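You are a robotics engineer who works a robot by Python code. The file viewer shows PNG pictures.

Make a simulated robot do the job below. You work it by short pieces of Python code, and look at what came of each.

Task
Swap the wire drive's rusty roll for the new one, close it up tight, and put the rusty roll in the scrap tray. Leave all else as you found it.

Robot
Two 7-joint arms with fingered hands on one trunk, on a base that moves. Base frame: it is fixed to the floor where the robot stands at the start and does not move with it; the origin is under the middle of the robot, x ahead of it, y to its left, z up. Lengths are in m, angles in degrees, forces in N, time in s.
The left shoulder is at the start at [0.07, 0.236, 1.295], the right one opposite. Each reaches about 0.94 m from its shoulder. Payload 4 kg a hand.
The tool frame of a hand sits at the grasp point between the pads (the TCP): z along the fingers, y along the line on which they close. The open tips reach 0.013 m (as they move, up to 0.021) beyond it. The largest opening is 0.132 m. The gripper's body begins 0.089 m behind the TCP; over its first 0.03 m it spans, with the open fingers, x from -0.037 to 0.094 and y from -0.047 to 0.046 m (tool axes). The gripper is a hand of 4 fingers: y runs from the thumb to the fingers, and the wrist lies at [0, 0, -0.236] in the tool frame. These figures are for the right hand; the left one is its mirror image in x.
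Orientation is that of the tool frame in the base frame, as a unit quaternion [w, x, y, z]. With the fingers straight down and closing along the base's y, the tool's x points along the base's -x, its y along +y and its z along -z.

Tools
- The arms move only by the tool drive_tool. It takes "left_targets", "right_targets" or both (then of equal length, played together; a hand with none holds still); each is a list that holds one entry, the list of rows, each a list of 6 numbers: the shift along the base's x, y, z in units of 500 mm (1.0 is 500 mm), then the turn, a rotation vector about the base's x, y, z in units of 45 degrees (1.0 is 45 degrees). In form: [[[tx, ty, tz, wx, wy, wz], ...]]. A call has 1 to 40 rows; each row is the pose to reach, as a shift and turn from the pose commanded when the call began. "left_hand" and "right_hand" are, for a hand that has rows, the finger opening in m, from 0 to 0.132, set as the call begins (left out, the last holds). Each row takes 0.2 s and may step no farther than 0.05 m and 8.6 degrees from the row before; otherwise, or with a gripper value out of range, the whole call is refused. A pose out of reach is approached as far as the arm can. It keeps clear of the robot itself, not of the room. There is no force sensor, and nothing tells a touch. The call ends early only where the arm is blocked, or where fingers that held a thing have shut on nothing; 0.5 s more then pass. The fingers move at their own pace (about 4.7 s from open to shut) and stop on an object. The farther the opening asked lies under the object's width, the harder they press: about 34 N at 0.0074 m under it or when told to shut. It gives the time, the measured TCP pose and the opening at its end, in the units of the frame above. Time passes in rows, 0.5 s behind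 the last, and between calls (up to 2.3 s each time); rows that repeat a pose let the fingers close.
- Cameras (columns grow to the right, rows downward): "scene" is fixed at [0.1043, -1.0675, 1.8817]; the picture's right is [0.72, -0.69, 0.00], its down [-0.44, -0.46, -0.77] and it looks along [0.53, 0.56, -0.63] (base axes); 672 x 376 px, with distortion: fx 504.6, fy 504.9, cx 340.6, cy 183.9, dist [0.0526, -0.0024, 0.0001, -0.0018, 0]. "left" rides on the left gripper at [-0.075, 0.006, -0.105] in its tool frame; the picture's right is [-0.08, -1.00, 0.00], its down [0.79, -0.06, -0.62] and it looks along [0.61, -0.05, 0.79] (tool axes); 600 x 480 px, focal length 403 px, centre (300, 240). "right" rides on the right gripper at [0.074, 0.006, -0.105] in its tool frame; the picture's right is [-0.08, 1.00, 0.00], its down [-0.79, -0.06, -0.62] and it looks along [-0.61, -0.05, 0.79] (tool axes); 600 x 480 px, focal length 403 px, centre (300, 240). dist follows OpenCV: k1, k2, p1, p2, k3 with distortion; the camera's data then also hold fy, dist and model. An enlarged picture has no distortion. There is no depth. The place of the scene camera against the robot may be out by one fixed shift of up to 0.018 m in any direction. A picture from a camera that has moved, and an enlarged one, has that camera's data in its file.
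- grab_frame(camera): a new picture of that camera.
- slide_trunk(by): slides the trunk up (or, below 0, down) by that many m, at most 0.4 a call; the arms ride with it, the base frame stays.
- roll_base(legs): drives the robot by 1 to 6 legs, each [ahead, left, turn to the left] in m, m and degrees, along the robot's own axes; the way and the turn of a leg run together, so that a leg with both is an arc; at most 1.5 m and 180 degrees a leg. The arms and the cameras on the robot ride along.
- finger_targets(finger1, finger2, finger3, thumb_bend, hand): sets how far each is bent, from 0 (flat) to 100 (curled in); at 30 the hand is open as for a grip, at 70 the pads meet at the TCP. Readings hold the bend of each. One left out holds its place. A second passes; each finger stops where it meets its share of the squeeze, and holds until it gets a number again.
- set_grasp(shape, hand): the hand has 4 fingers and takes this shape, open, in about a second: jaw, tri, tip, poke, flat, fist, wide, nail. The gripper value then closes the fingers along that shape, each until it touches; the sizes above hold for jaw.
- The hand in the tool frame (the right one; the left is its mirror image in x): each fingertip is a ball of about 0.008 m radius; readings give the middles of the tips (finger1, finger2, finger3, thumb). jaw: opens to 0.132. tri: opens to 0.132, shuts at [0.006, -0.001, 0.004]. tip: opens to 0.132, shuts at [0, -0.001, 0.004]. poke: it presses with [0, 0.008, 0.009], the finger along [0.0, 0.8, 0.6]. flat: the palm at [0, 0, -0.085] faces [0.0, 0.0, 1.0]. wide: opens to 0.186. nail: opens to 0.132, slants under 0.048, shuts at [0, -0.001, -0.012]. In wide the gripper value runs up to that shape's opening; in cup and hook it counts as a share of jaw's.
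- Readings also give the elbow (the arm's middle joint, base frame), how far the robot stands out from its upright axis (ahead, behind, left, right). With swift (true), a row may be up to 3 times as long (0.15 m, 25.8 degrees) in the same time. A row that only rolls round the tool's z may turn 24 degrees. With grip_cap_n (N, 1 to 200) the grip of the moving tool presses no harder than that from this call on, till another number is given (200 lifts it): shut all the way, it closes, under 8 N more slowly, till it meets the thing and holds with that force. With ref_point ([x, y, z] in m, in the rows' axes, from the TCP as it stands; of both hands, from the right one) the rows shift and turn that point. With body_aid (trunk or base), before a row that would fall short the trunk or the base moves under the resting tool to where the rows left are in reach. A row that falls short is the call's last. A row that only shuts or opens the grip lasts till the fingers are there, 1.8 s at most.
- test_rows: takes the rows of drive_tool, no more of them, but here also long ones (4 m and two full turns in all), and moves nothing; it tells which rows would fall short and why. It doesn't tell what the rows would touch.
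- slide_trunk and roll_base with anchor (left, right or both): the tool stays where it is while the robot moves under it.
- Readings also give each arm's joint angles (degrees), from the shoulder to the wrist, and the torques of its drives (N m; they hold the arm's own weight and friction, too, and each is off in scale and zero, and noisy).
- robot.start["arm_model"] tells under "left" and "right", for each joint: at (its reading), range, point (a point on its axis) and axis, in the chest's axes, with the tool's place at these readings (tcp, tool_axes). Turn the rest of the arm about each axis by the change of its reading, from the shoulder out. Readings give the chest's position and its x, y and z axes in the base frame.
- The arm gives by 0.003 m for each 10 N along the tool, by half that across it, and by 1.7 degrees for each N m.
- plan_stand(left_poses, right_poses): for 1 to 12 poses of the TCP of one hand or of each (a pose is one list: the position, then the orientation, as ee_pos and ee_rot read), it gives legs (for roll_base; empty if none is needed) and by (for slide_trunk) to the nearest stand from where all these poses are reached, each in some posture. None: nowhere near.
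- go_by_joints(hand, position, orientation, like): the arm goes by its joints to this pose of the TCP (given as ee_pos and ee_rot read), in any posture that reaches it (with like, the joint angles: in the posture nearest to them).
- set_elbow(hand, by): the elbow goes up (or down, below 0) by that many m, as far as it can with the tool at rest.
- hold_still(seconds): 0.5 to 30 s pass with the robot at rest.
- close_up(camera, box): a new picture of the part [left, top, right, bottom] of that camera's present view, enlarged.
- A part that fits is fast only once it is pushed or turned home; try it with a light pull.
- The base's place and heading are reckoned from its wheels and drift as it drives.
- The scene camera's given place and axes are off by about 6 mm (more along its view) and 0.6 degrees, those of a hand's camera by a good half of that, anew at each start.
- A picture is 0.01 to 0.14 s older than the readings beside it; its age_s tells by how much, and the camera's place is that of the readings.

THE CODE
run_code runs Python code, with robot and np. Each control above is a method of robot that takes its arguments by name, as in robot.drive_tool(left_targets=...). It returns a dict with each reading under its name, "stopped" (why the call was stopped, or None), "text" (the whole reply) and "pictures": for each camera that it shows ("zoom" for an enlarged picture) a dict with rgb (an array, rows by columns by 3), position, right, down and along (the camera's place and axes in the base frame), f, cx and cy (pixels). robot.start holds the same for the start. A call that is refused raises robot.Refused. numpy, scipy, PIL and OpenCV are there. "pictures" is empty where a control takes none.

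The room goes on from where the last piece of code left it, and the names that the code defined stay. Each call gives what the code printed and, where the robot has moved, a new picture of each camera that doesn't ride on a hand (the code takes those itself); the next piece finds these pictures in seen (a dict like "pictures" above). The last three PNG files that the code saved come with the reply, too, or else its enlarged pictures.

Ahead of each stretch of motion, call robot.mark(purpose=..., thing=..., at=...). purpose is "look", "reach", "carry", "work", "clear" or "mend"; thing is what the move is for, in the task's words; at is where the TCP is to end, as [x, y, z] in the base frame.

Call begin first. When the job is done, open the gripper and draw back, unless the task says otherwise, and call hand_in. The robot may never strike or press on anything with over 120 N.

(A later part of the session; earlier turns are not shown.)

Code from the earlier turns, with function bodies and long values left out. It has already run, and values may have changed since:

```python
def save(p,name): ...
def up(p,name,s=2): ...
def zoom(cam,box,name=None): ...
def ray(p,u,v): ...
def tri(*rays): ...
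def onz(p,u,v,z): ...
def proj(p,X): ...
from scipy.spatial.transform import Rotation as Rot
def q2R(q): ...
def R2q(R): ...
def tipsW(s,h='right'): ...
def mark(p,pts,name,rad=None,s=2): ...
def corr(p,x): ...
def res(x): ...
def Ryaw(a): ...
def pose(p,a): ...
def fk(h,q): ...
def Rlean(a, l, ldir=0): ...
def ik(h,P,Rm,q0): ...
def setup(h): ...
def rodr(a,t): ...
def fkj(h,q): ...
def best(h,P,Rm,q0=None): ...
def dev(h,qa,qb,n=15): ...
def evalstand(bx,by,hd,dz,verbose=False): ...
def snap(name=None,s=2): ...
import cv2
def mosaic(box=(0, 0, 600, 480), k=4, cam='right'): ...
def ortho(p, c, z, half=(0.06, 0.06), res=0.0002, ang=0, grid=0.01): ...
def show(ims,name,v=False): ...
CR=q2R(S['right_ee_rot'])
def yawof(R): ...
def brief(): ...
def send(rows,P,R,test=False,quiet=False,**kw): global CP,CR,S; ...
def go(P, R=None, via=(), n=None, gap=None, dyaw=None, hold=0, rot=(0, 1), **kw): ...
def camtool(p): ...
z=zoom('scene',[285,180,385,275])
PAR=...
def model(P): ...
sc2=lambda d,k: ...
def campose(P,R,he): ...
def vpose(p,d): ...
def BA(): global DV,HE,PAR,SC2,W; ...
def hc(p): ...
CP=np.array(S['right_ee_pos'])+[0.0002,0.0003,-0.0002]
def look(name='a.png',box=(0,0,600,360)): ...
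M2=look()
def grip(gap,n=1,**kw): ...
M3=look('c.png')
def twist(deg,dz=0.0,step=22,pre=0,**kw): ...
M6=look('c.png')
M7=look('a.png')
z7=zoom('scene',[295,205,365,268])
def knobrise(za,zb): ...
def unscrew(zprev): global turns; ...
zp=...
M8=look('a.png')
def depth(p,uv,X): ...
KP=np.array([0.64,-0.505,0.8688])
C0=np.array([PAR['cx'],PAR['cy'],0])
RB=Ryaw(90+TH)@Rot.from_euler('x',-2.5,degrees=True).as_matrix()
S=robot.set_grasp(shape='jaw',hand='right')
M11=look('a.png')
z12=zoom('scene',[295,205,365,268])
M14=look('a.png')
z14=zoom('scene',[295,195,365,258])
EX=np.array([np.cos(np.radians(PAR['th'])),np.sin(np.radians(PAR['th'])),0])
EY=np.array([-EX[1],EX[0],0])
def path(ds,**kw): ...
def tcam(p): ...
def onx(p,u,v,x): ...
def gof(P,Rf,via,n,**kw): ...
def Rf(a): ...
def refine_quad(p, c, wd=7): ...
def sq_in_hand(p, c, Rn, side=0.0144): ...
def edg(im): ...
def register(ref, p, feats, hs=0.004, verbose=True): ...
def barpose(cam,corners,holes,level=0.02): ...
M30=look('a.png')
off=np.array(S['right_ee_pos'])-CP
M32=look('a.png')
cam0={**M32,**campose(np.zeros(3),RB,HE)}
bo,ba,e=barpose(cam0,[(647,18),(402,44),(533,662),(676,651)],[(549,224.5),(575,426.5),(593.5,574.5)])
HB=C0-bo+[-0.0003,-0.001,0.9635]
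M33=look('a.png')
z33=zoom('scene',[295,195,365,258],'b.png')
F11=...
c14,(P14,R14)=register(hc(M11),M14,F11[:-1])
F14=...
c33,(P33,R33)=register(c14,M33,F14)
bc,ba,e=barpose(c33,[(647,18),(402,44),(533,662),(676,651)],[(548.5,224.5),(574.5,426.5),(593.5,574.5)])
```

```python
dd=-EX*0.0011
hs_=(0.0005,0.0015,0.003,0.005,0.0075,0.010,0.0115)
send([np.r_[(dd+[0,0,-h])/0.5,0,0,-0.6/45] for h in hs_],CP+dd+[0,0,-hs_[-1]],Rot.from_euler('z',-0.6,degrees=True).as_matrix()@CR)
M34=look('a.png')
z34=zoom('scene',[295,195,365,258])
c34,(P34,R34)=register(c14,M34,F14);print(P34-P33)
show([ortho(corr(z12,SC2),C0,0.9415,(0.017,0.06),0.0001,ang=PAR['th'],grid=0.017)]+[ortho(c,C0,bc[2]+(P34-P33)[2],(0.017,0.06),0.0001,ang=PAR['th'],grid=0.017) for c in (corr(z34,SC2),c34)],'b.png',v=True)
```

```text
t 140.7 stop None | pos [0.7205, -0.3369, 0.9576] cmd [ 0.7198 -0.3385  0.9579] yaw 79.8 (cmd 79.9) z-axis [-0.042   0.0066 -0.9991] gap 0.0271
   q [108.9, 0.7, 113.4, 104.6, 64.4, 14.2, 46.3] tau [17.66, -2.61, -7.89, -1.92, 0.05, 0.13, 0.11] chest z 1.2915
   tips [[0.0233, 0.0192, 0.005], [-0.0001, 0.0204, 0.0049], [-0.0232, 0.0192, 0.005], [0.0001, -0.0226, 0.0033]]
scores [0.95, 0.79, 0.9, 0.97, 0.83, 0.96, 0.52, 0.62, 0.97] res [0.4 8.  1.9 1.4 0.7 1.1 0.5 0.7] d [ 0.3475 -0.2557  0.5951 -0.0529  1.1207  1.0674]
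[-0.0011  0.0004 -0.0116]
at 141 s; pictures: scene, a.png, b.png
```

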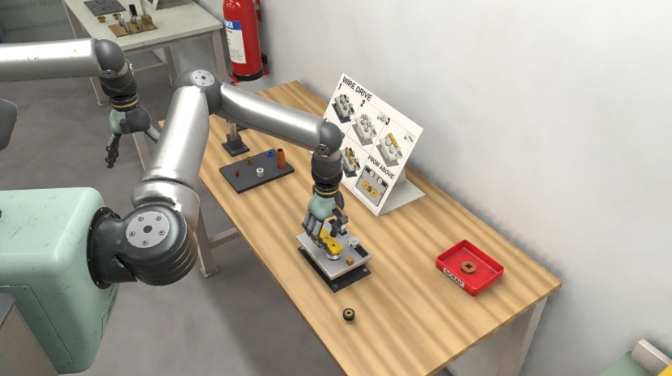

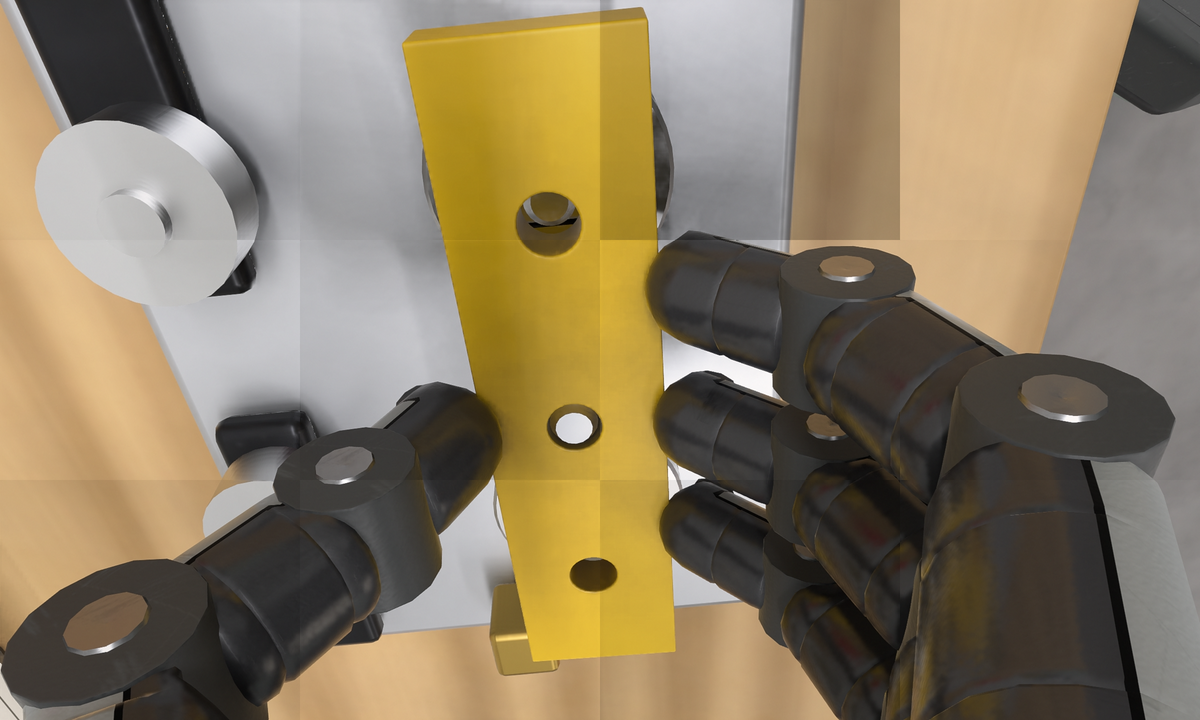

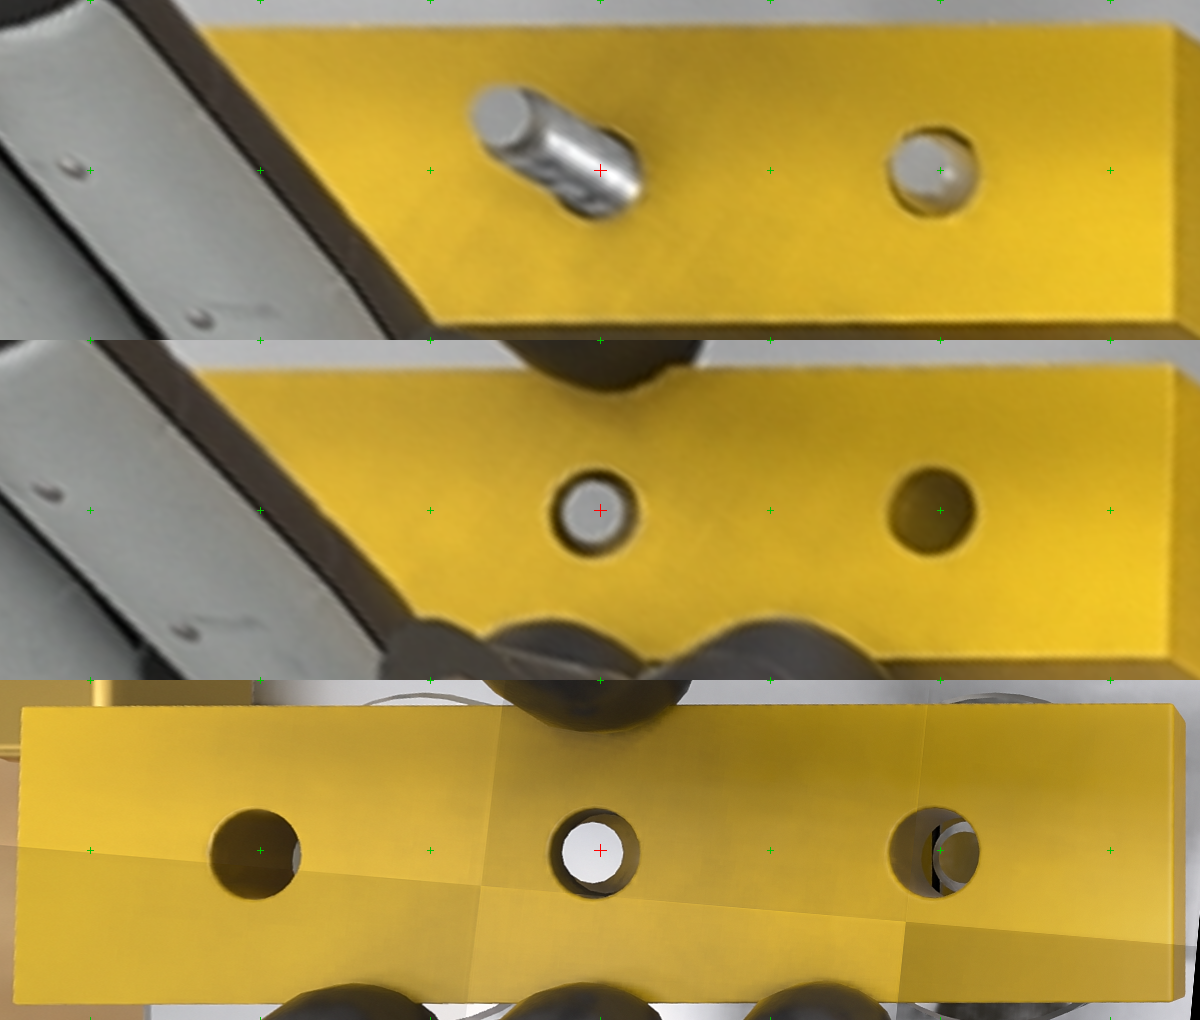

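```python
robot.mark(purpose="work",thing="wire drive's yellow bar",at=[float(CP[0]),float(CP[1]),0.946])
hs_=(0.0015,0.0035,0.006,0.0085,0.0105,0.012,0.0128)
send([np.r_[np.array([0,0,-h])/0.5,0,0,-0.1/45] for h in hs_],CP+[0,0,-hs_[-1]],Rot.from_euler('z',-0.1,degrees=True).as_matrix()@CR)
M35=look('a.png')
z35=zoom('scene',[295,195,365,258])
show([ortho(corr(z_,SC2),C0,0.9415,(0.017,0.06),0.0001,ang=PAR['th'],grid=0.017) for z_ in (z12,z35)],'b.png',v=True)
```

```text
t 142.3 stop None | pos [0.7208, -0.3388, 0.9477] cmd [ 0.7198 -0.3385  0.9451] yaw 79.8 (cmd 79.8) z-axis [-0.0448  0.0069 -0.999 ] gap 0.0268
   q [107.9, 1.5, 115.2, 104.0, 62.8, 13.0, 46.2] tau [16.2, -2.25, -6.51, -1.95, 0.02, 0.17, 0.13] chest z 1.295
   tips [[0.0233, 0.0192, 0.005], [-0.0001, 0.0204, 0.0049], [-0.0232, 0.0192, 0.005], [0.0001, -0.0226, 0.0033]]
at 142 s; pictures: scene, a.png, b.png
```

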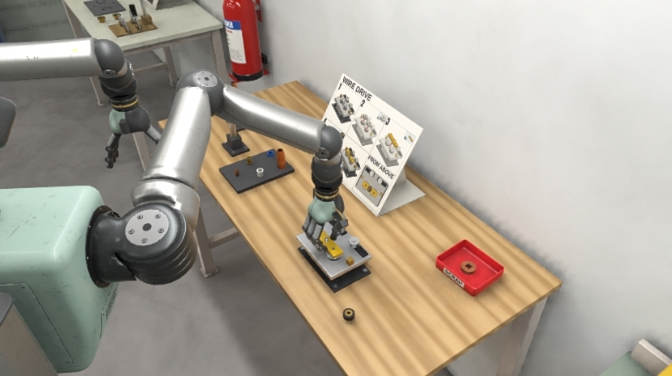

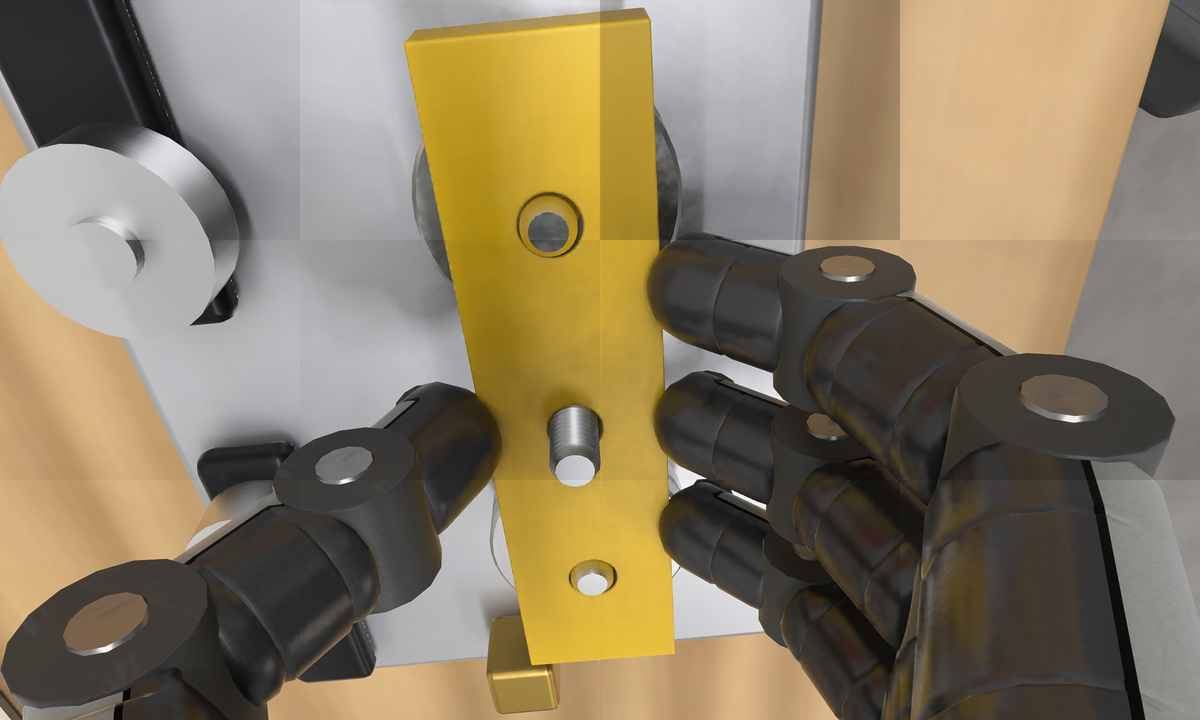

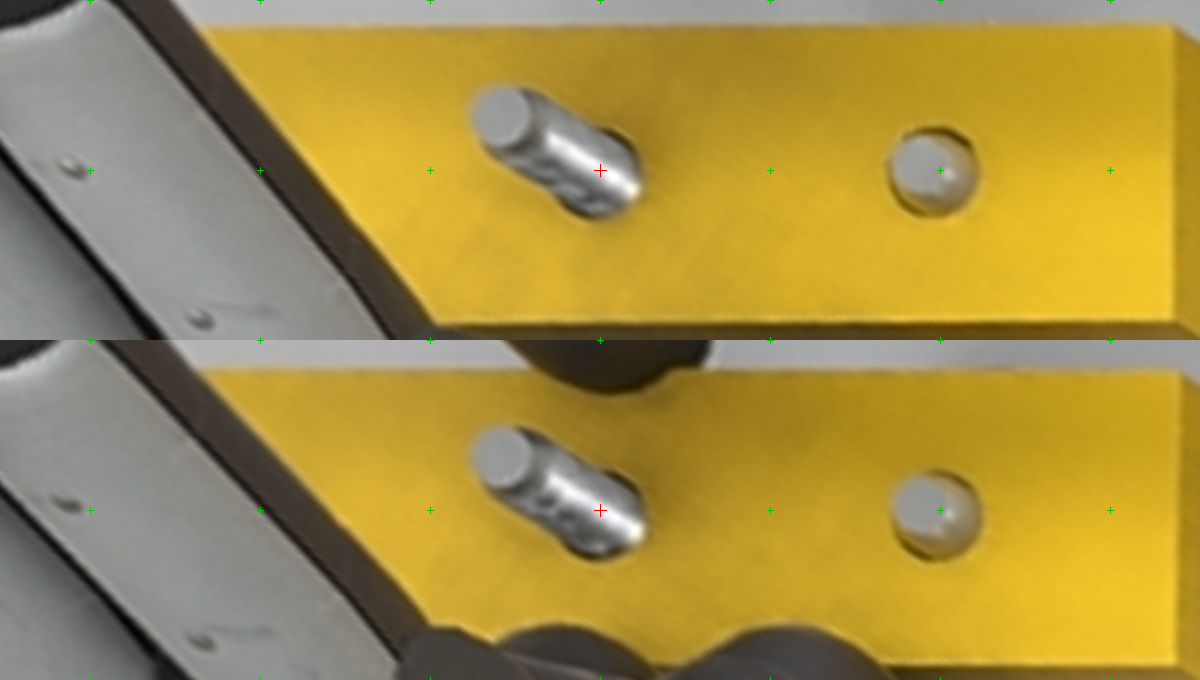

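```python
robot.mark(purpose="clear",thing="wire drive's yellow bar",at=[float(CP[0]),float(CP[1]),0.99])
path([[0,0,0.001],[0,0,0.002],[0,0,0.0025]],right_hand=0.046)
robot.mark(purpose="reach",thing="wire drive's knob",at=list(map(float,KP)))
go(KP+[0,0,0.075],Ryaw(170),via=[CP+[0,0,0.045],[0.66,-0.46,0.98]],rot=(0.15,1.0),n=20,gap=0.07)
S=robot.set_grasp(shape='tip',hand='right')
go(KP+[0,0,0.0005],gap=0.044,n=17)
M36=look('a.png')
z36=zoom('scene',[295,205,365,268],'b.png')
```

```text
t 143.3 stop None | pos [0.7211, -0.3379, 0.9476] cmd [ 0.7198 -0.3385  0.9476] yaw 79.8 (cmd 79.8) z-axis [-0.0448  0.0069 -0.999 ] gap 0.0382
   q [108.0, 1.4, 115.1, 104.1, 63.0, 13.2, 46.3] tau [17.83, -3.29, -7.92, -1.67, 0.13, 0.18, 0.16] chest z 1.2939
   tips [[0.0224, 0.0262, 0.0048], [-0.0006, 0.0257, 0.0049], [-0.0231, 0.0261, 0.0051], [0.0009, -0.0288, 0.0032]]
t 147.8 stop None | pos [0.6411, -0.5057, 0.9436] cmd [ 0.64   -0.505   0.9438] yaw 170.0 (cmd 170.0) z-axis [-0.0062 -0.0015 -1.    ] gap 0.0684
   q [104.4, 15.3, 104.7, 122.1, 67.1, 2.3, -75.8] tau [12.43, -3.07, -7.94, -0.69, -0.13, 0.06, 0.17] chest z 1.2949
   tips [[0.0228, 0.0423, 0.0052], [-0.0002, 0.043, 0.0045], [-0.0233, 0.0436, 0.005], [0.0, -0.0446, 0.0036]]
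t 152.4 stop None | pos [0.64, -0.5037, 0.8698] cmd [ 0.64   -0.505   0.8693] yaw 169.9 (cmd 170.0) z-axis [-0.0062 -0.0015 -1.    ] gap 0.0435
   q [96.4, 18.2, 115.3, 116.5, 62.7, -6.2, -71.5] tau [12.66, -1.09, -7.43, 0.12, -0.15, 0.05, 0.14] chest z 1.2949
   tips [[0.0233, 0.1022, -0.0119], [0.0004, 0.0296, 0.0042], [-0.023, 0.1022, -0.0121], [-0.0003, -0.032, 0.0038]]
at 152 s; pictures: scene, a.png, b.png
```

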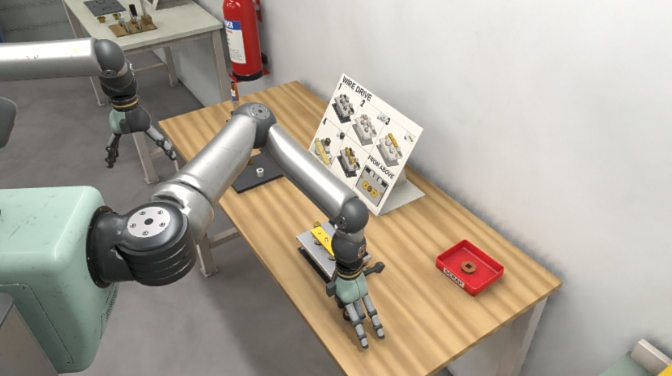

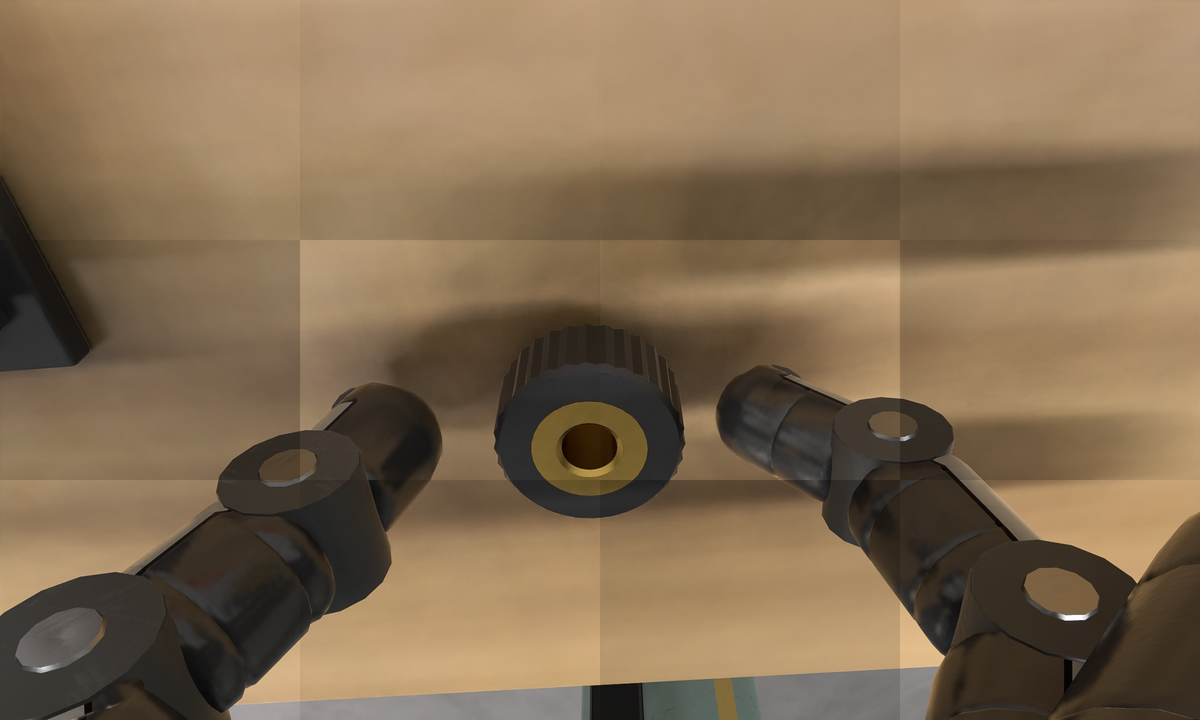

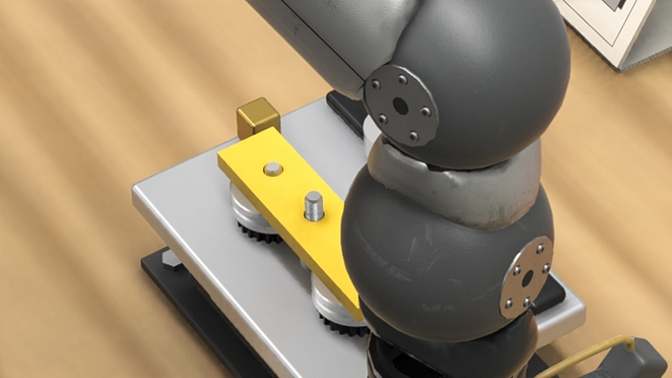

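```python
path([[0,-0.0008,-0.0012]]*5,right_hand=0.019,grip_cap_n=25)
M37=look('c.png')
robot.mark(purpose="carry",thing="wire drive's knob",at=[0.7214,-0.338,0.965])
go([0.7213,-0.3383,0.976],dyaw=116,via=[CP+[0,0,0.105],[0.70,-0.38,0.995],[0.7213,-0.3383,0.992]],rot=(0.25,0.95),n=33)
M38=look('a.png')
z38=zoom('scene',[295,205,365,268],'b.png')
```

```text
t 153.9 stop None | pos [0.6418, -0.5048, 0.8686] cmd [ 0.64   -0.5058  0.8681] yaw 169.9 (cmd 170.0) z-axis [-0.0062 -0.0015 -1.    ] gap 0.0256
   q [96.1, 18.4, 115.5, 116.3, 62.7, -6.4, -71.6] tau [12.75, -1.04, -7.63, 1.23, -0.07, 0.17, 0.08] chest z 1.2949
   tips [[0.0226, 0.095, -0.0057], [-0.0004, 0.0189, 0.0037], [-0.0232, 0.0932, -0.0039], [-0.0002, -0.0214, 0.0028]]
t 160.9 stop None | pos [0.723, -0.3371, 0.9744] cmd [ 0.7213 -0.3383  0.976 ] yaw -74.2 (cmd -74.0) z-axis [ 0.  0. -1.] gap 0.0254
   q [105.5, -3.1, 107.0, 106.4, 70.1, 10.1, -158.6] tau [18.06, -1.62, -8.05, -1.86, -0.06, 0.05, 0.21] chest z 1.2958
   tips [[0.0228, 0.0775, 0.0039], [-0.0004, 0.0189, 0.0037], [-0.0231, 0.0776, 0.004], [-0.0002, -0.0214, 0.0028]]
at 161 s; pictures: scene, c.png, a.png, b.png
```

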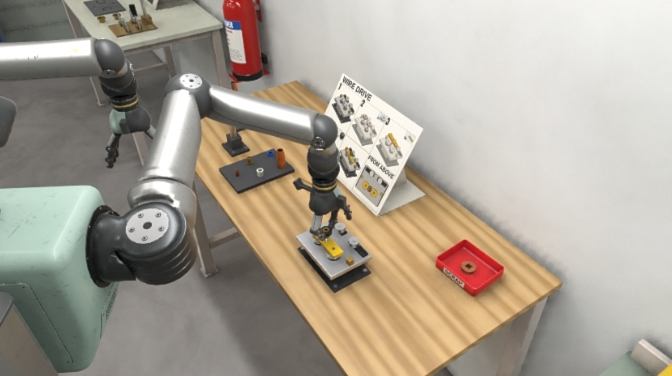

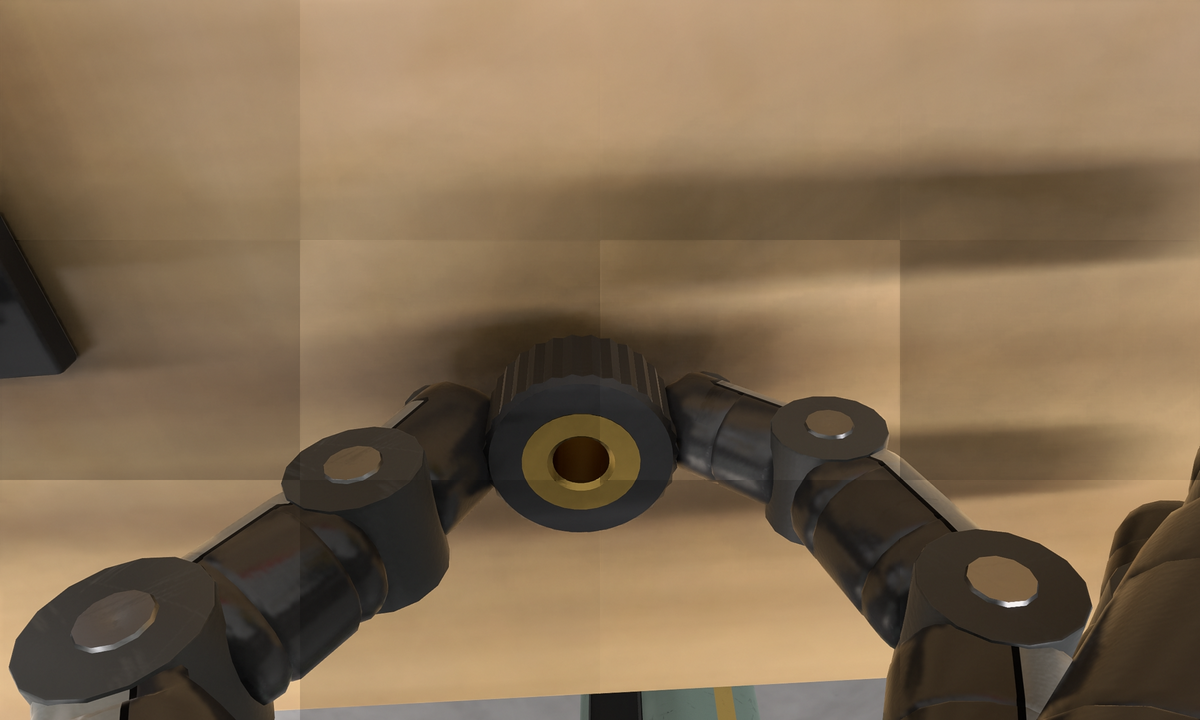

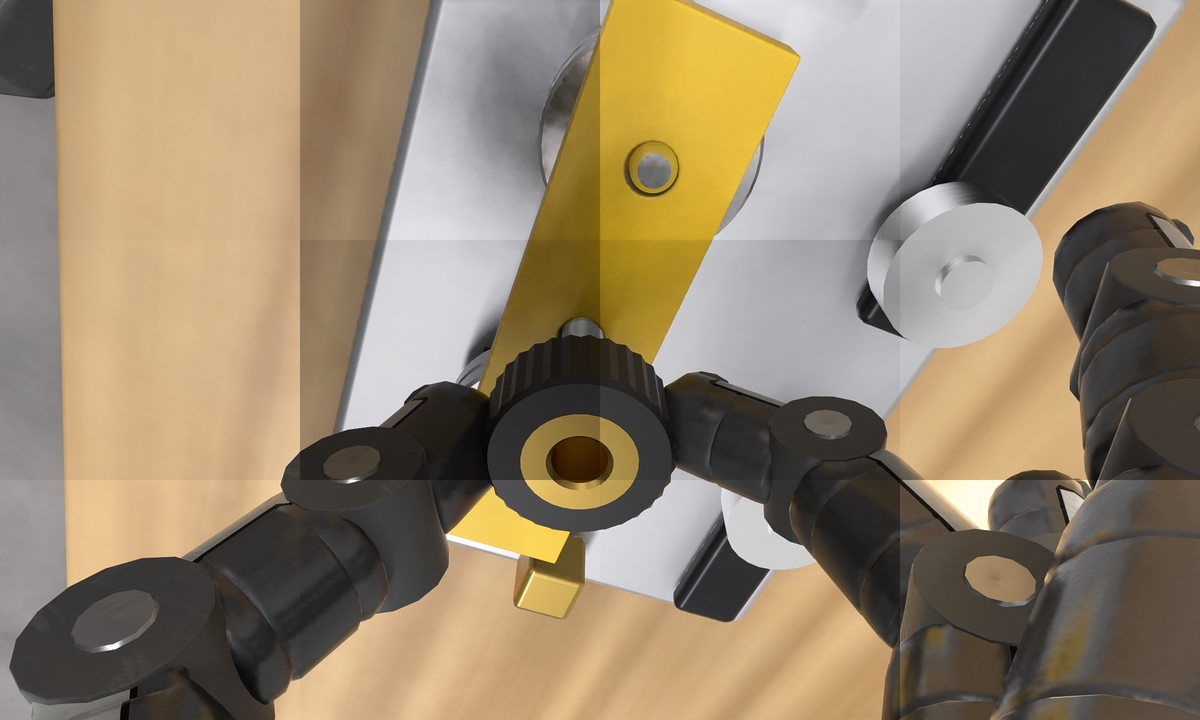

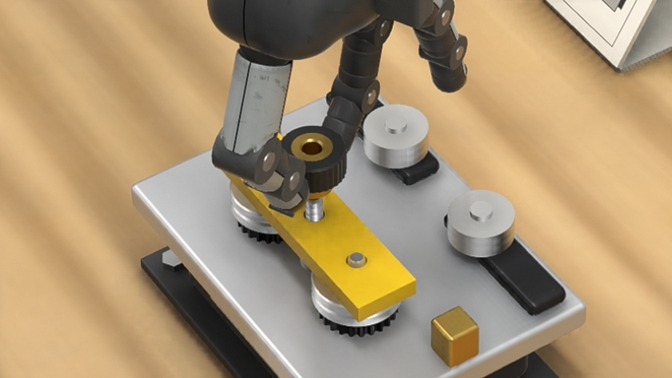

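```python
def brass(p,uv,rad):
    u,v=map(int,uv);im=p['rgb'][v-rad:v+rad,u-rad:u+rad];k=max(1,int(240/rad));im=cv2.resize(im,None,fx=k,fy=k,interpolation=cv2.INTER_CUBIC).astype(float)
    y=cv2.GaussianBlur(im[...,0]-im[...,2],(0,0),2);m=(y>0.45*np.percentile(y,85)).astype(np.uint8)
    cs,_=cv2.findContours(m,cv2.RETR_LIST,cv2.CHAIN_APPROX_NONE);bst=None
    for c in cs:
        if len(c)<100:continue
        e=cv2.fitEllipse(c)
        if np.hypot(e[0][0]-rad*k,e[0][1]-rad*k)<0.2*rad*k and max(e[1])<1.9*rad*k and (bst is None or max(e[1])>max(bst[1])):bst=e
    return np.array([u-rad+(bst[0][0]+0.5)/k,v-rad+(bst[0][1]+0.5)/k]),np.array(bst[1])/k
F8=[(660,187,0.9428),(985,280,0.934),(1055,240,0.9315),(985,362,0.9315),(875,335,0.917),(1180,35,0.917),(682,625,0.917),(735,640,0.917),(517,630,0.93),(562,638,0.93)]
c38,(P38,R38)=register(hc(M8),M38,F8)
def knobpos(c,uv,zc,uvs):
    a=brass(c,2*np.array(uv),140);b=brass(zc,uvs,25);print(a,b)
    return tri(ray(c,*a[0]),ray(corr(zc,SC2),*b[0]))
k8=knobpos(hc(M8),(586,455),zp,(312,161));k38=knobpos(c38,(580,461),z38,(312,146));print(k8,k38,k38[0]-k8[0])
print('start',brass(z,(301,217),18),proj(corr(z,SC2),W['knob']))
```

```text
scores [0.86, 0.93, 0.88, 0.99, 0.98, 0.45, 0.98, 0.97, 0.99, 0.98] res [0.6 1.3 3.8 0.9 0.2 0.5 0.5 0.2 0.2] d [-0.9797 -0.2258  1.3843 -3.6633  0.9249 -1.6515]
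(array([1171.9265,  911.0587]), array([191.6941, 236.0264])) (array([312.6452, 161.3403]), array([28.7647, 41.6975]))
(array([1159.1442,  923.84  ]), array([190.3101, 237.2653])) (array([311.7898, 147.062 ]), array([29.0744, 42.0275]))
(array([ 0.7226, -0.3358,  0.9722]), [0.00011573431506620094, 0.00011573431506593294]) (array([ 0.722 , -0.3363,  0.9815]), [6.227238572611936e-05, 6.22723857258414e-05]) [-0.0005 -0.0005  0.0093]
start (array([300.738 , 217.1774]), array([20.0395, 27.9946])) [300.8452 217.088 ]
at 161 s; pictures: none, as the robot has not moved
```

```python
c7,_=register(hc(M8),M7,F8);k7=knobpos(c7,(582,458),z7,(312,173));print(k7)
dd=(k7[0]-k38[0])*[1,1,0];print(dd)
assert np.linalg.norm(dd)<0.0015
path([dd+[0,0,-h] for h in (0.001,0.003,0.0055,0.0075,0.0095,0.0115,0.013,0.0142)])
M39=look('a.png');z39=zoom('scene',[295,205,365,268],'b.png')
c39,(P39,R39)=register(hc(M8),M39,F8);print(P39-P38,knobpos(c39,(581,461),z39,(312,169)))
```

```text
scores [0.95, 0.92, 0.52, 0.98, 0.97, 0.66, 0.98, 0.97, 0.99, 0.98] res [ 5.3  2.8  4.4  2.3 47.2  0.9  0.9  1.   1. ] d [-1.3348  0.1074  0.9014  5.9433  0.0406 -2.8352]
(array([1164.7424,  917.6611]), array([189.391 , 235.5562])) (array([312.8468, 173.4553]), array([29.4613, 41.4377]))
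(array([ 0.7215, -0.3368,  0.9662]), [0.00019834667877505384, 0.00019834667877513795])
[-0.0006 -0.0005 -0.    ]
t 162.7 stop None | pos [0.7217, -0.3373, 0.9633] cmd [ 0.7207 -0.3388  0.9618] yaw -74.2 (cmd -74.0) z-axis [ 0.0044 -0.0008 -1.    ] gap 0.0251
   q [104.0, -2.8, 107.9, 106.2, 69.5, 8.4, -158.5] tau [15.88, -0.65, -6.69, -0.75, 0.02, 0.62, 0.1] chest z 1.2959
   tips [[0.0228, 0.0775, 0.0039], [-0.0004, 0.0189, 0.0037], [-0.0231, 0.0776, 0.004], [-0.0002, -0.0214, 0.0028]]
scores [0.91, 0.94, 0.55, 0.98, 0.98, 0.67, 0.99, 0.98, 0.99, 0.98] res [ 0.4  1.   1.7  0.9 25.6  0.2  0.7  0.7  0.6] d [ 0.0074 -0.2696 -0.7508  0.4211 -0.59   -3.0012]
(array([1159.856 ,  924.1244]), array([190.7068, 237.6681])) (array([312.5056, 169.0647]), array([29.6189, 41.8815]))
[-0.0003 -0.0002 -0.0132] (array([ 0.7218, -0.3365,  0.9685]), [0.00011951438620547397, 0.00011951438620551996])
at 163 s; pictures: scene, a.png, b.png
```

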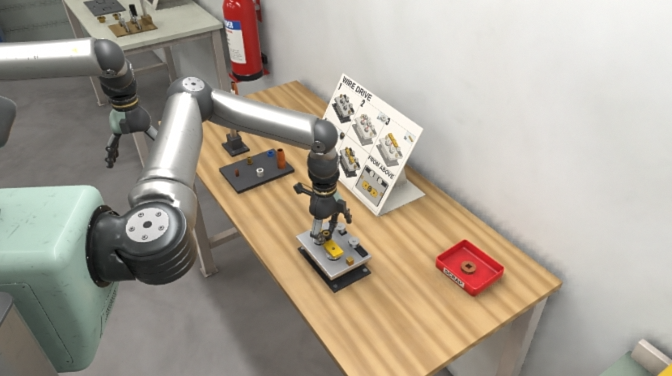

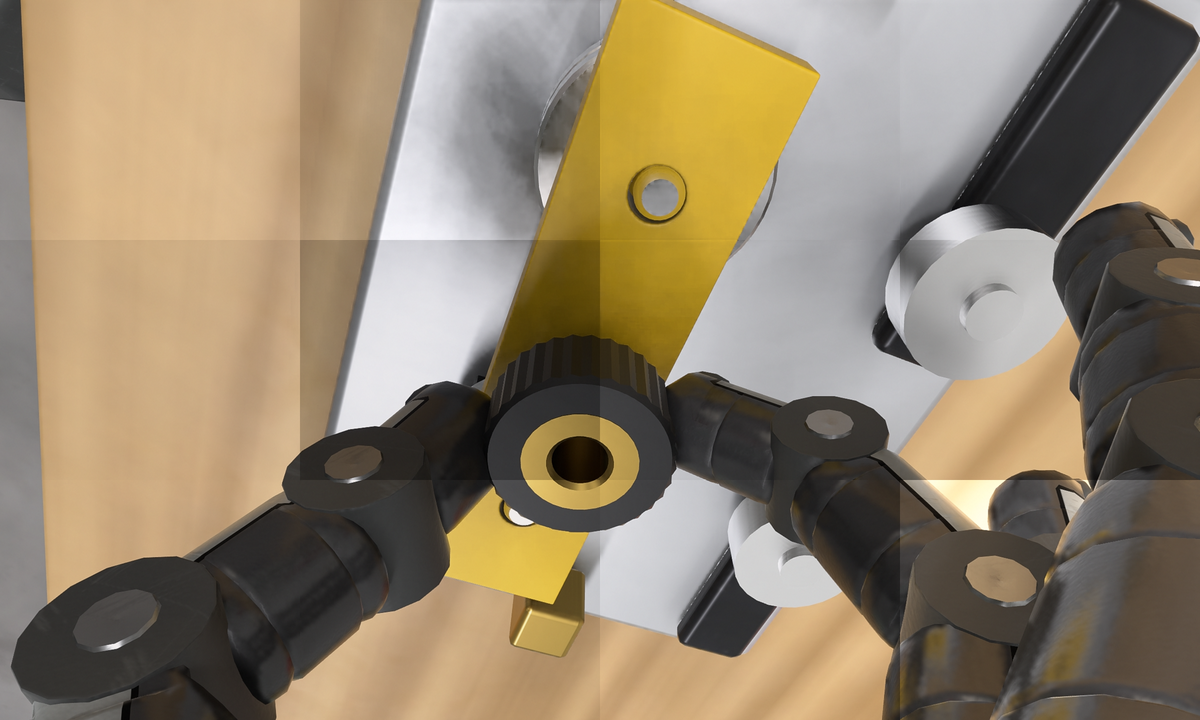

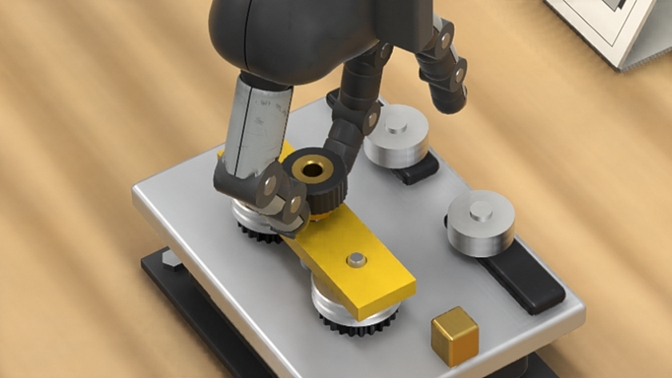

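```python
def twist(deg,dz=0.0,step=22,pre=0,xy=None,post=0,**kw):
    n=int(np.ceil(abs(deg)/step))+1;w=np.ones(n);w[0]=w[-1]=0.5;e=np.r_[np.zeros(pre),np.cumsum(w)/w.sum(),np.ones(post)]
    d=np.r_[(0,0) if xy is None else np.array(xy)-CP[:2],dz]
    send([[*(d*a/0.5),0,0,deg*a/45] for a in e],CP+d,Rot.from_euler('z',deg,degrees=True).as_matrix()@CR,**kw)
robot.mark(purpose="work",thing="wire drive's knob",at=[0.7213,-0.338,0.96])
twist(-328,dz=-0.0015,step=17,xy=(0.7212,-0.3382))
M40=look('a.png')
F2=[(754,277,0.9428),(640,615,0.934),(590,645,0.9315),(690,645,0.9315),(480,638,0.917),(520,675,0.917),(682,525,0.917),(1095,308,0.917),(1022,235,0.93),(1080,115,0.93),(150,378,0.912)]
def knobz(p,uv=(582,459)):
    c,(P_,R_)=register(hc(M2),p,F2,verbose=False);a=brass(c,2*np.array(uv),140);return depth(c,a[0],W['knob'])[2].round(5),P_,a[0]/2
print('tight',knobz(M2),knobz(M3),'one turn up',knobz(M6),'now',knobz(M40))
```

```text
t 167.3 stop None | pos [0.7223, -0.3367, 0.9624] cmd [ 0.7212 -0.3382  0.9603] yaw -42.2 (cmd -42.0) z-axis [ 0.0007  0.0019 -1.    ] gap 0.025
   q [130.6, 13.1, 136.3, 110.3, 26.8, 21.3, 153.7] tau [14.32, -5.52, -2.89, -1.96, -0.19, 0.42, 0.19] chest z 1.294
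   tips [[0.0228, 0.0775, 0.0039], [-0.0004, 0.0189, 0.0037], [-0.0231, 0.0776, 0.004], [-0.0002, -0.0214, 0.0028]]
tight (np.float64(0.9635), array([ 0.7215, -0.3376,  0.9605]), array([582.957 , 454.6396])) (np.float64(0.96348), array([ 0.7217, -0.3373,  0.9592]), array([580.8467, 459.8516])) one turn up (np.float64(0.96451), array([ 0.7212, -0.338 ,  0.961 ]), array([586.5608, 456.1518])) now (np.float64(0.9672), array([ 0.7223, -0.3373,  0.9614]), array([578.1124, 463.7233]))
at 167 s; pictures: scene, a.png
```

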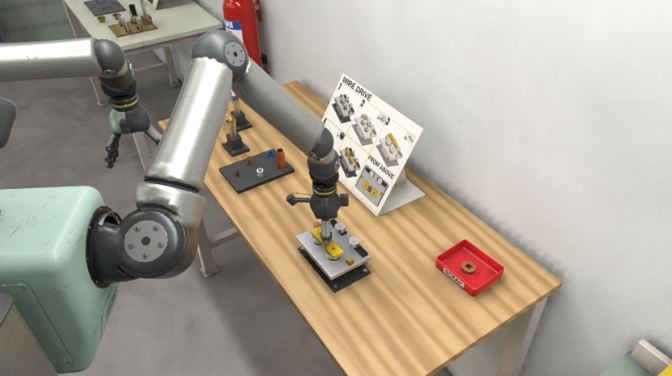

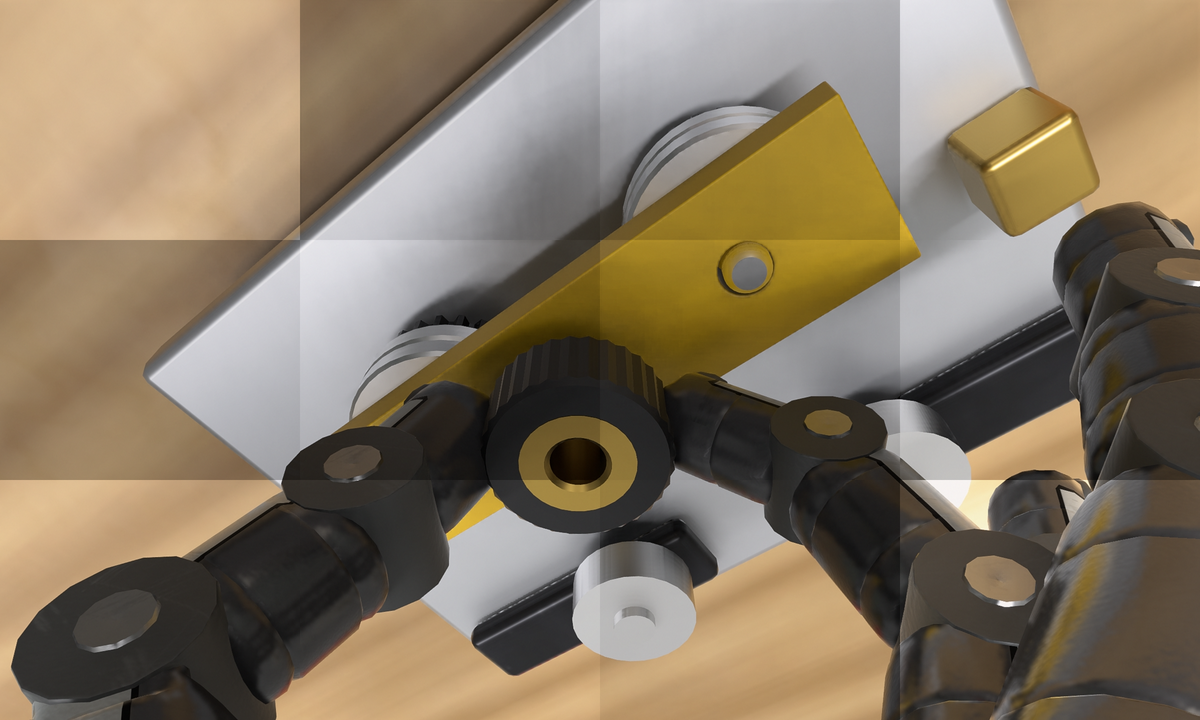

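```python
kz=0.9672
for i in range(3):
    twist(328,dz=kz-0.0035-CP[2],pre=1,right_hand=0.038,quiet=True,xy=(0.7213,-0.338))
    grip(0.019,quiet=True)
    Ma=look('c.png',box=(150,120,450,360))
    twist(-328,dz=-0.0013,step=22 if i<2 else 17)
    Mb=look('a.png');k=knobz(Mb);print(i,k);dk=kz-k[0];kz=k[0]
    if S['stopped'] or abs(dk-0.00114)>0.0004 or kz-0.9635<0.0012: break
```

```text
t 177.2 stop None | pos [0.7236, -0.3368, 0.9625] cmd [ 0.7213 -0.338   0.9624] yaw -41.9 (cmd -42.0) z-axis [-0.0052 -0.0023 -1.    ] gap 0.0257
   q [129.9, 12.3, 135.5, 110.1, 28.3, 21.5, 154.2] tau [16.39, -7.42, -4.54, -3.87, 0.0, 0.0, 0.08] chest z 1.2943
   tips [[0.0229, 0.0889, -0.0013], [-0.0002, 0.0204, 0.0037], [-0.0232, 0.0772, 0.004], [-0.0005, -0.0207, 0.0029]]
0 (np.float64(0.96609), array([ 0.722 , -0.3371,  0.9616]), array([579.449 , 460.2519]))
t 187.0 stop None | pos [0.7223, -0.3367, 0.9613] cmd [ 0.7213 -0.338   0.9613] yaw -42.3 (cmd -42.0) z-axis [ 0.0011 -0.0026 -1.    ] gap 0.0257
   q [130.3, 12.8, 136.1, 110.2, 27.1, 21.4, 154.0] tau [17.32, -7.04, -4.33, -3.83, 0.19, 0.06, 0.15] chest z 1.2936
   tips [[0.0234, 0.0772, 0.0033], [0.0001, 0.02, 0.004], [-0.0229, 0.0786, 0.0032], [-0.0001, -0.0205, 0.0026]]
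1 (np.float64(0.96502), array([ 0.722 , -0.3379,  0.9606]), array([582.0907, 457.278 ]))
t 198.3 stop None | pos [0.7218, -0.3371, 0.9602] cmd [ 0.7213 -0.338   0.9602] yaw -41.9 (cmd -42.0) z-axis [-0.0004  0.0044 -1.    ] gap 0.0252
   q [130.2, 13.0, 136.2, 110.2, 27.3, 21.1, 153.6] tau [16.84, -6.95, -4.57, -4.01, -0.24, 0.23, 0.11] chest z 1.2943
   tips [[0.0231, 0.0794, 0.0032], [0.0001, 0.0182, 0.0053], [-0.0228, 0.0793, 0.0042], [0.0002, -0.021, 0.003]]
2 (np.float64(0.96386), array([ 0.7221, -0.3373,  0.9592]), array([578.9338, 459.6313]))
at 198 s; pictures: scene, c.png, a.png
```

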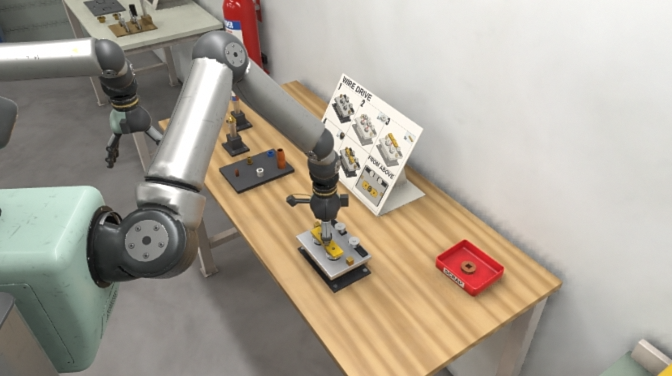

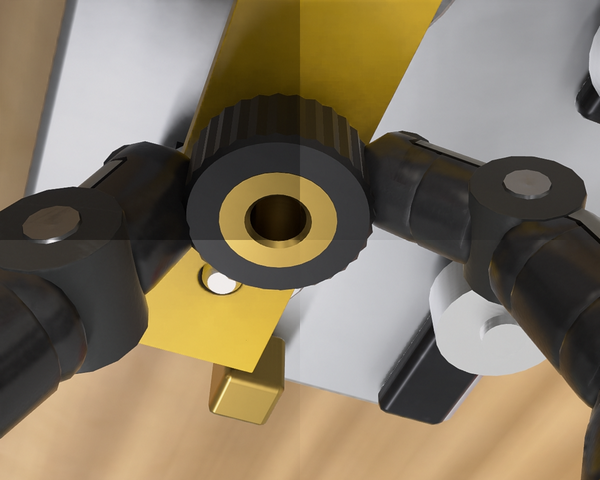

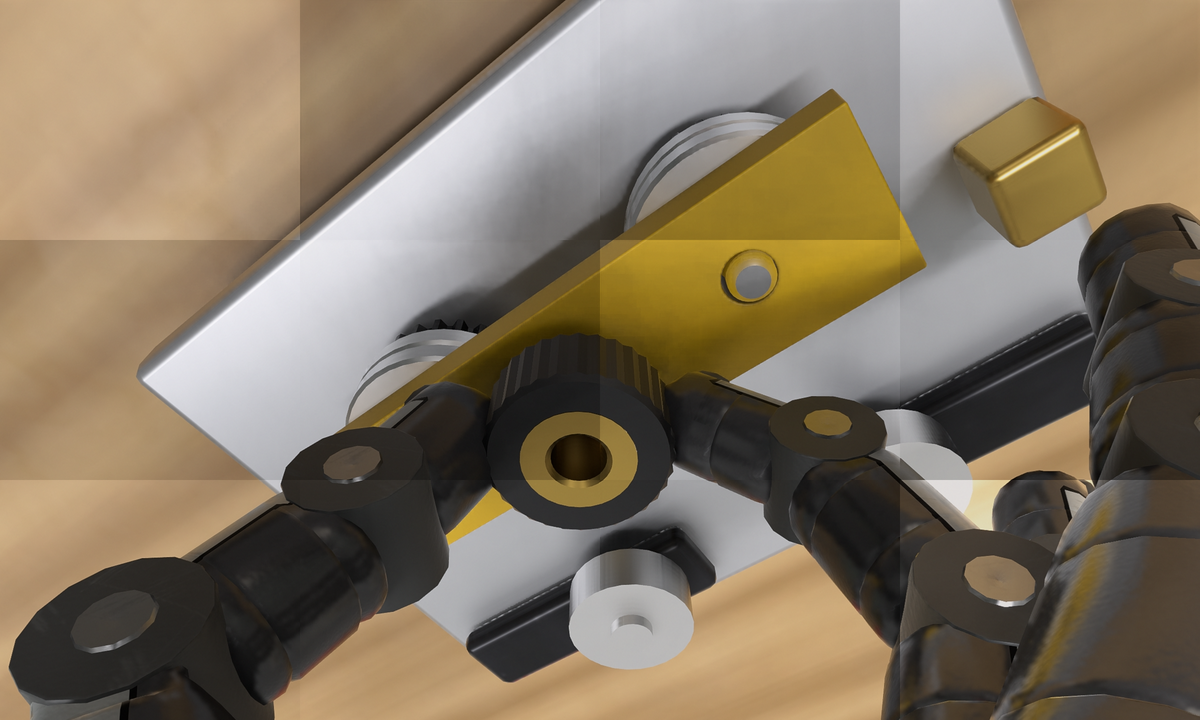

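```python
twist(215,dz=0.9601-CP[2],pre=1,right_hand=0.038,quiet=True)
grip(0.019,grip_cap_n=40)
KI=[mosaic((225,120,375,360))]
twist(-115,dz=-0.0004,step=15);KI.append(mosaic((225,120,375,360)))
twist(-25,step=7);KI.append(mosaic((225,120,375,360)))
show([k['rgb'][150:620,60:460] for k in KI],'a.png')
```

```text
t 203.5 stop None | pos [0.722, -0.3346, 0.9607] cmd [ 0.7213 -0.338   0.9601] yaw 172.9 (cmd 173.0) z-axis [-0.006   0.0004 -1.    ] gap 0.026
   q [106.9, -1.6, 111.3, 106.2, 65.6, 10.6, -46.5] tau [18.33, -3.26, -8.32, -1.86, -0.08, 0.14, 0.09] chest z 1.2944
   tips [[0.0229, 0.0925, -0.0036], [-0.0001, 0.0189, 0.0037], [-0.0233, 0.0911, -0.003], [0.0003, -0.0199, 0.0041]]
t 205.7 stop None | pos [0.7222, -0.335, 0.9603] cmd [ 0.7213 -0.338   0.9597] yaw 57.7 (cmd 58.0) z-axis [-0.0053 -0.0029 -1.    ] gap 0.026
   q [118.3, 3.9, 123.6, 108.3, 48.3, 16.7, 62.4] tau [17.3, -5.05, -7.17, -1.61, -0.28, 0.38, 0.1] chest z 1.2968
   tips [[0.0227, 0.0779, 0.0031], [-0.0001, 0.0189, 0.0037], [-0.0228, 0.088, -0.0009], [0.0003, -0.0199, 0.0041]]
t 207.0 stop None | pos [0.7221, -0.3351, 0.9602] cmd [ 0.7213 -0.338   0.9597] yaw 33.1 (cmd 33.0) z-axis [-0.0031  0.0033 -1.    ] gap 0.0259
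   q [121.7, 6.1, 127.0, 109.0, 43.1, 18.2, 84.9] tau [17.67, -4.39, -6.53, -3.04, 0.07, 0.18, 0.14] chest z 1.2942
   tips [[0.0227, 0.0779, 0.0031], [-0.0001, 0.0189, 0.0037], [-0.0228, 0.088, -0.0009], [0.0003, -0.0199, 0.0041]]
at 207 s; pictures: scene, a.png
```

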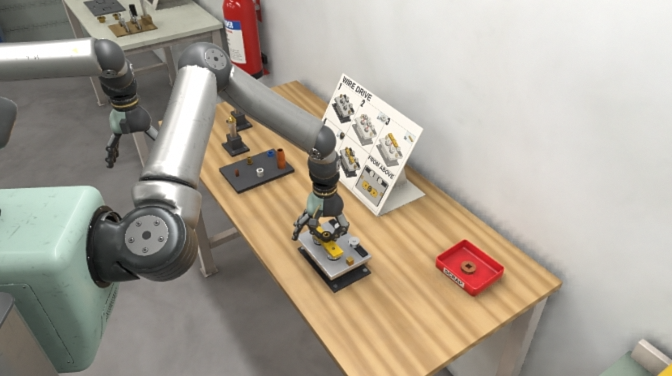

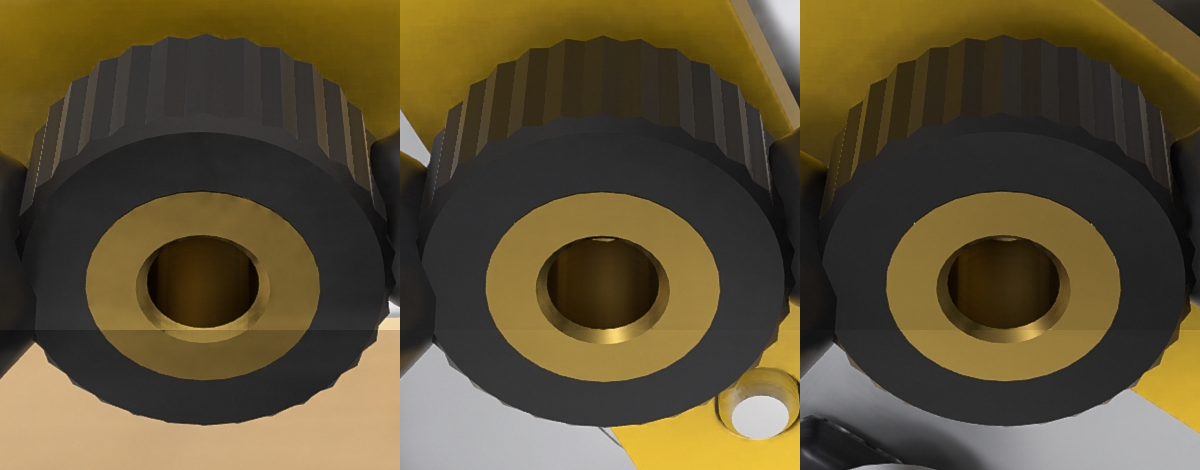

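```python
KI=KI[-1:]
for i in range(3):
    twist(-26,step=7);KI.append(mosaic((225,120,375,360)))
    if abs(S['right_joint torques'][6]-0.1)>0.2 or S['stopped']:break
show([k['rgb'][150:620,60:460] for k in KI],'a.png')
```

```text
t 208.2 stop None | pos [0.7221, -0.3351, 0.9602] cmd [ 0.7213 -0.338   0.9597] yaw 7.2 (cmd 7.0) z-axis [-0.0022  0.0039 -1.    ] gap 0.0259
   q [124.3, 7.9, 129.8, 109.4, 38.5, 19.1, 109.0] tau [17.77, -5.73, -5.35, -3.6, -0.06, 0.12, 0.23] chest z 1.2942
   tips [[0.0227, 0.0779, 0.0031], [-0.0001, 0.0189, 0.0037], [-0.0228, 0.088, -0.0009], [0.0003, -0.0199, 0.0041]]
t 209.4 stop None | pos [0.7216, -0.3366, 0.9592] cmd [ 0.7213 -0.338   0.9597] yaw -18.3 (cmd -19.0) z-axis [-0.0062 -0.001  -1.    ] gap 0.026
   q [126.8, 10.1, 132.6, 109.6, 33.8, 20.4, 132.6] tau [17.87, -6.12, -4.68, -3.74, -0.07, 0.04, 0.35] chest z 1.2943
   tips [[0.0227, 0.0779, 0.0031], [-0.0001, 0.0189, 0.0037], [-0.0228, 0.088, -0.0009], [0.0003, -0.0199, 0.0041]]
at 209 s; pictures: scene, a.png
```

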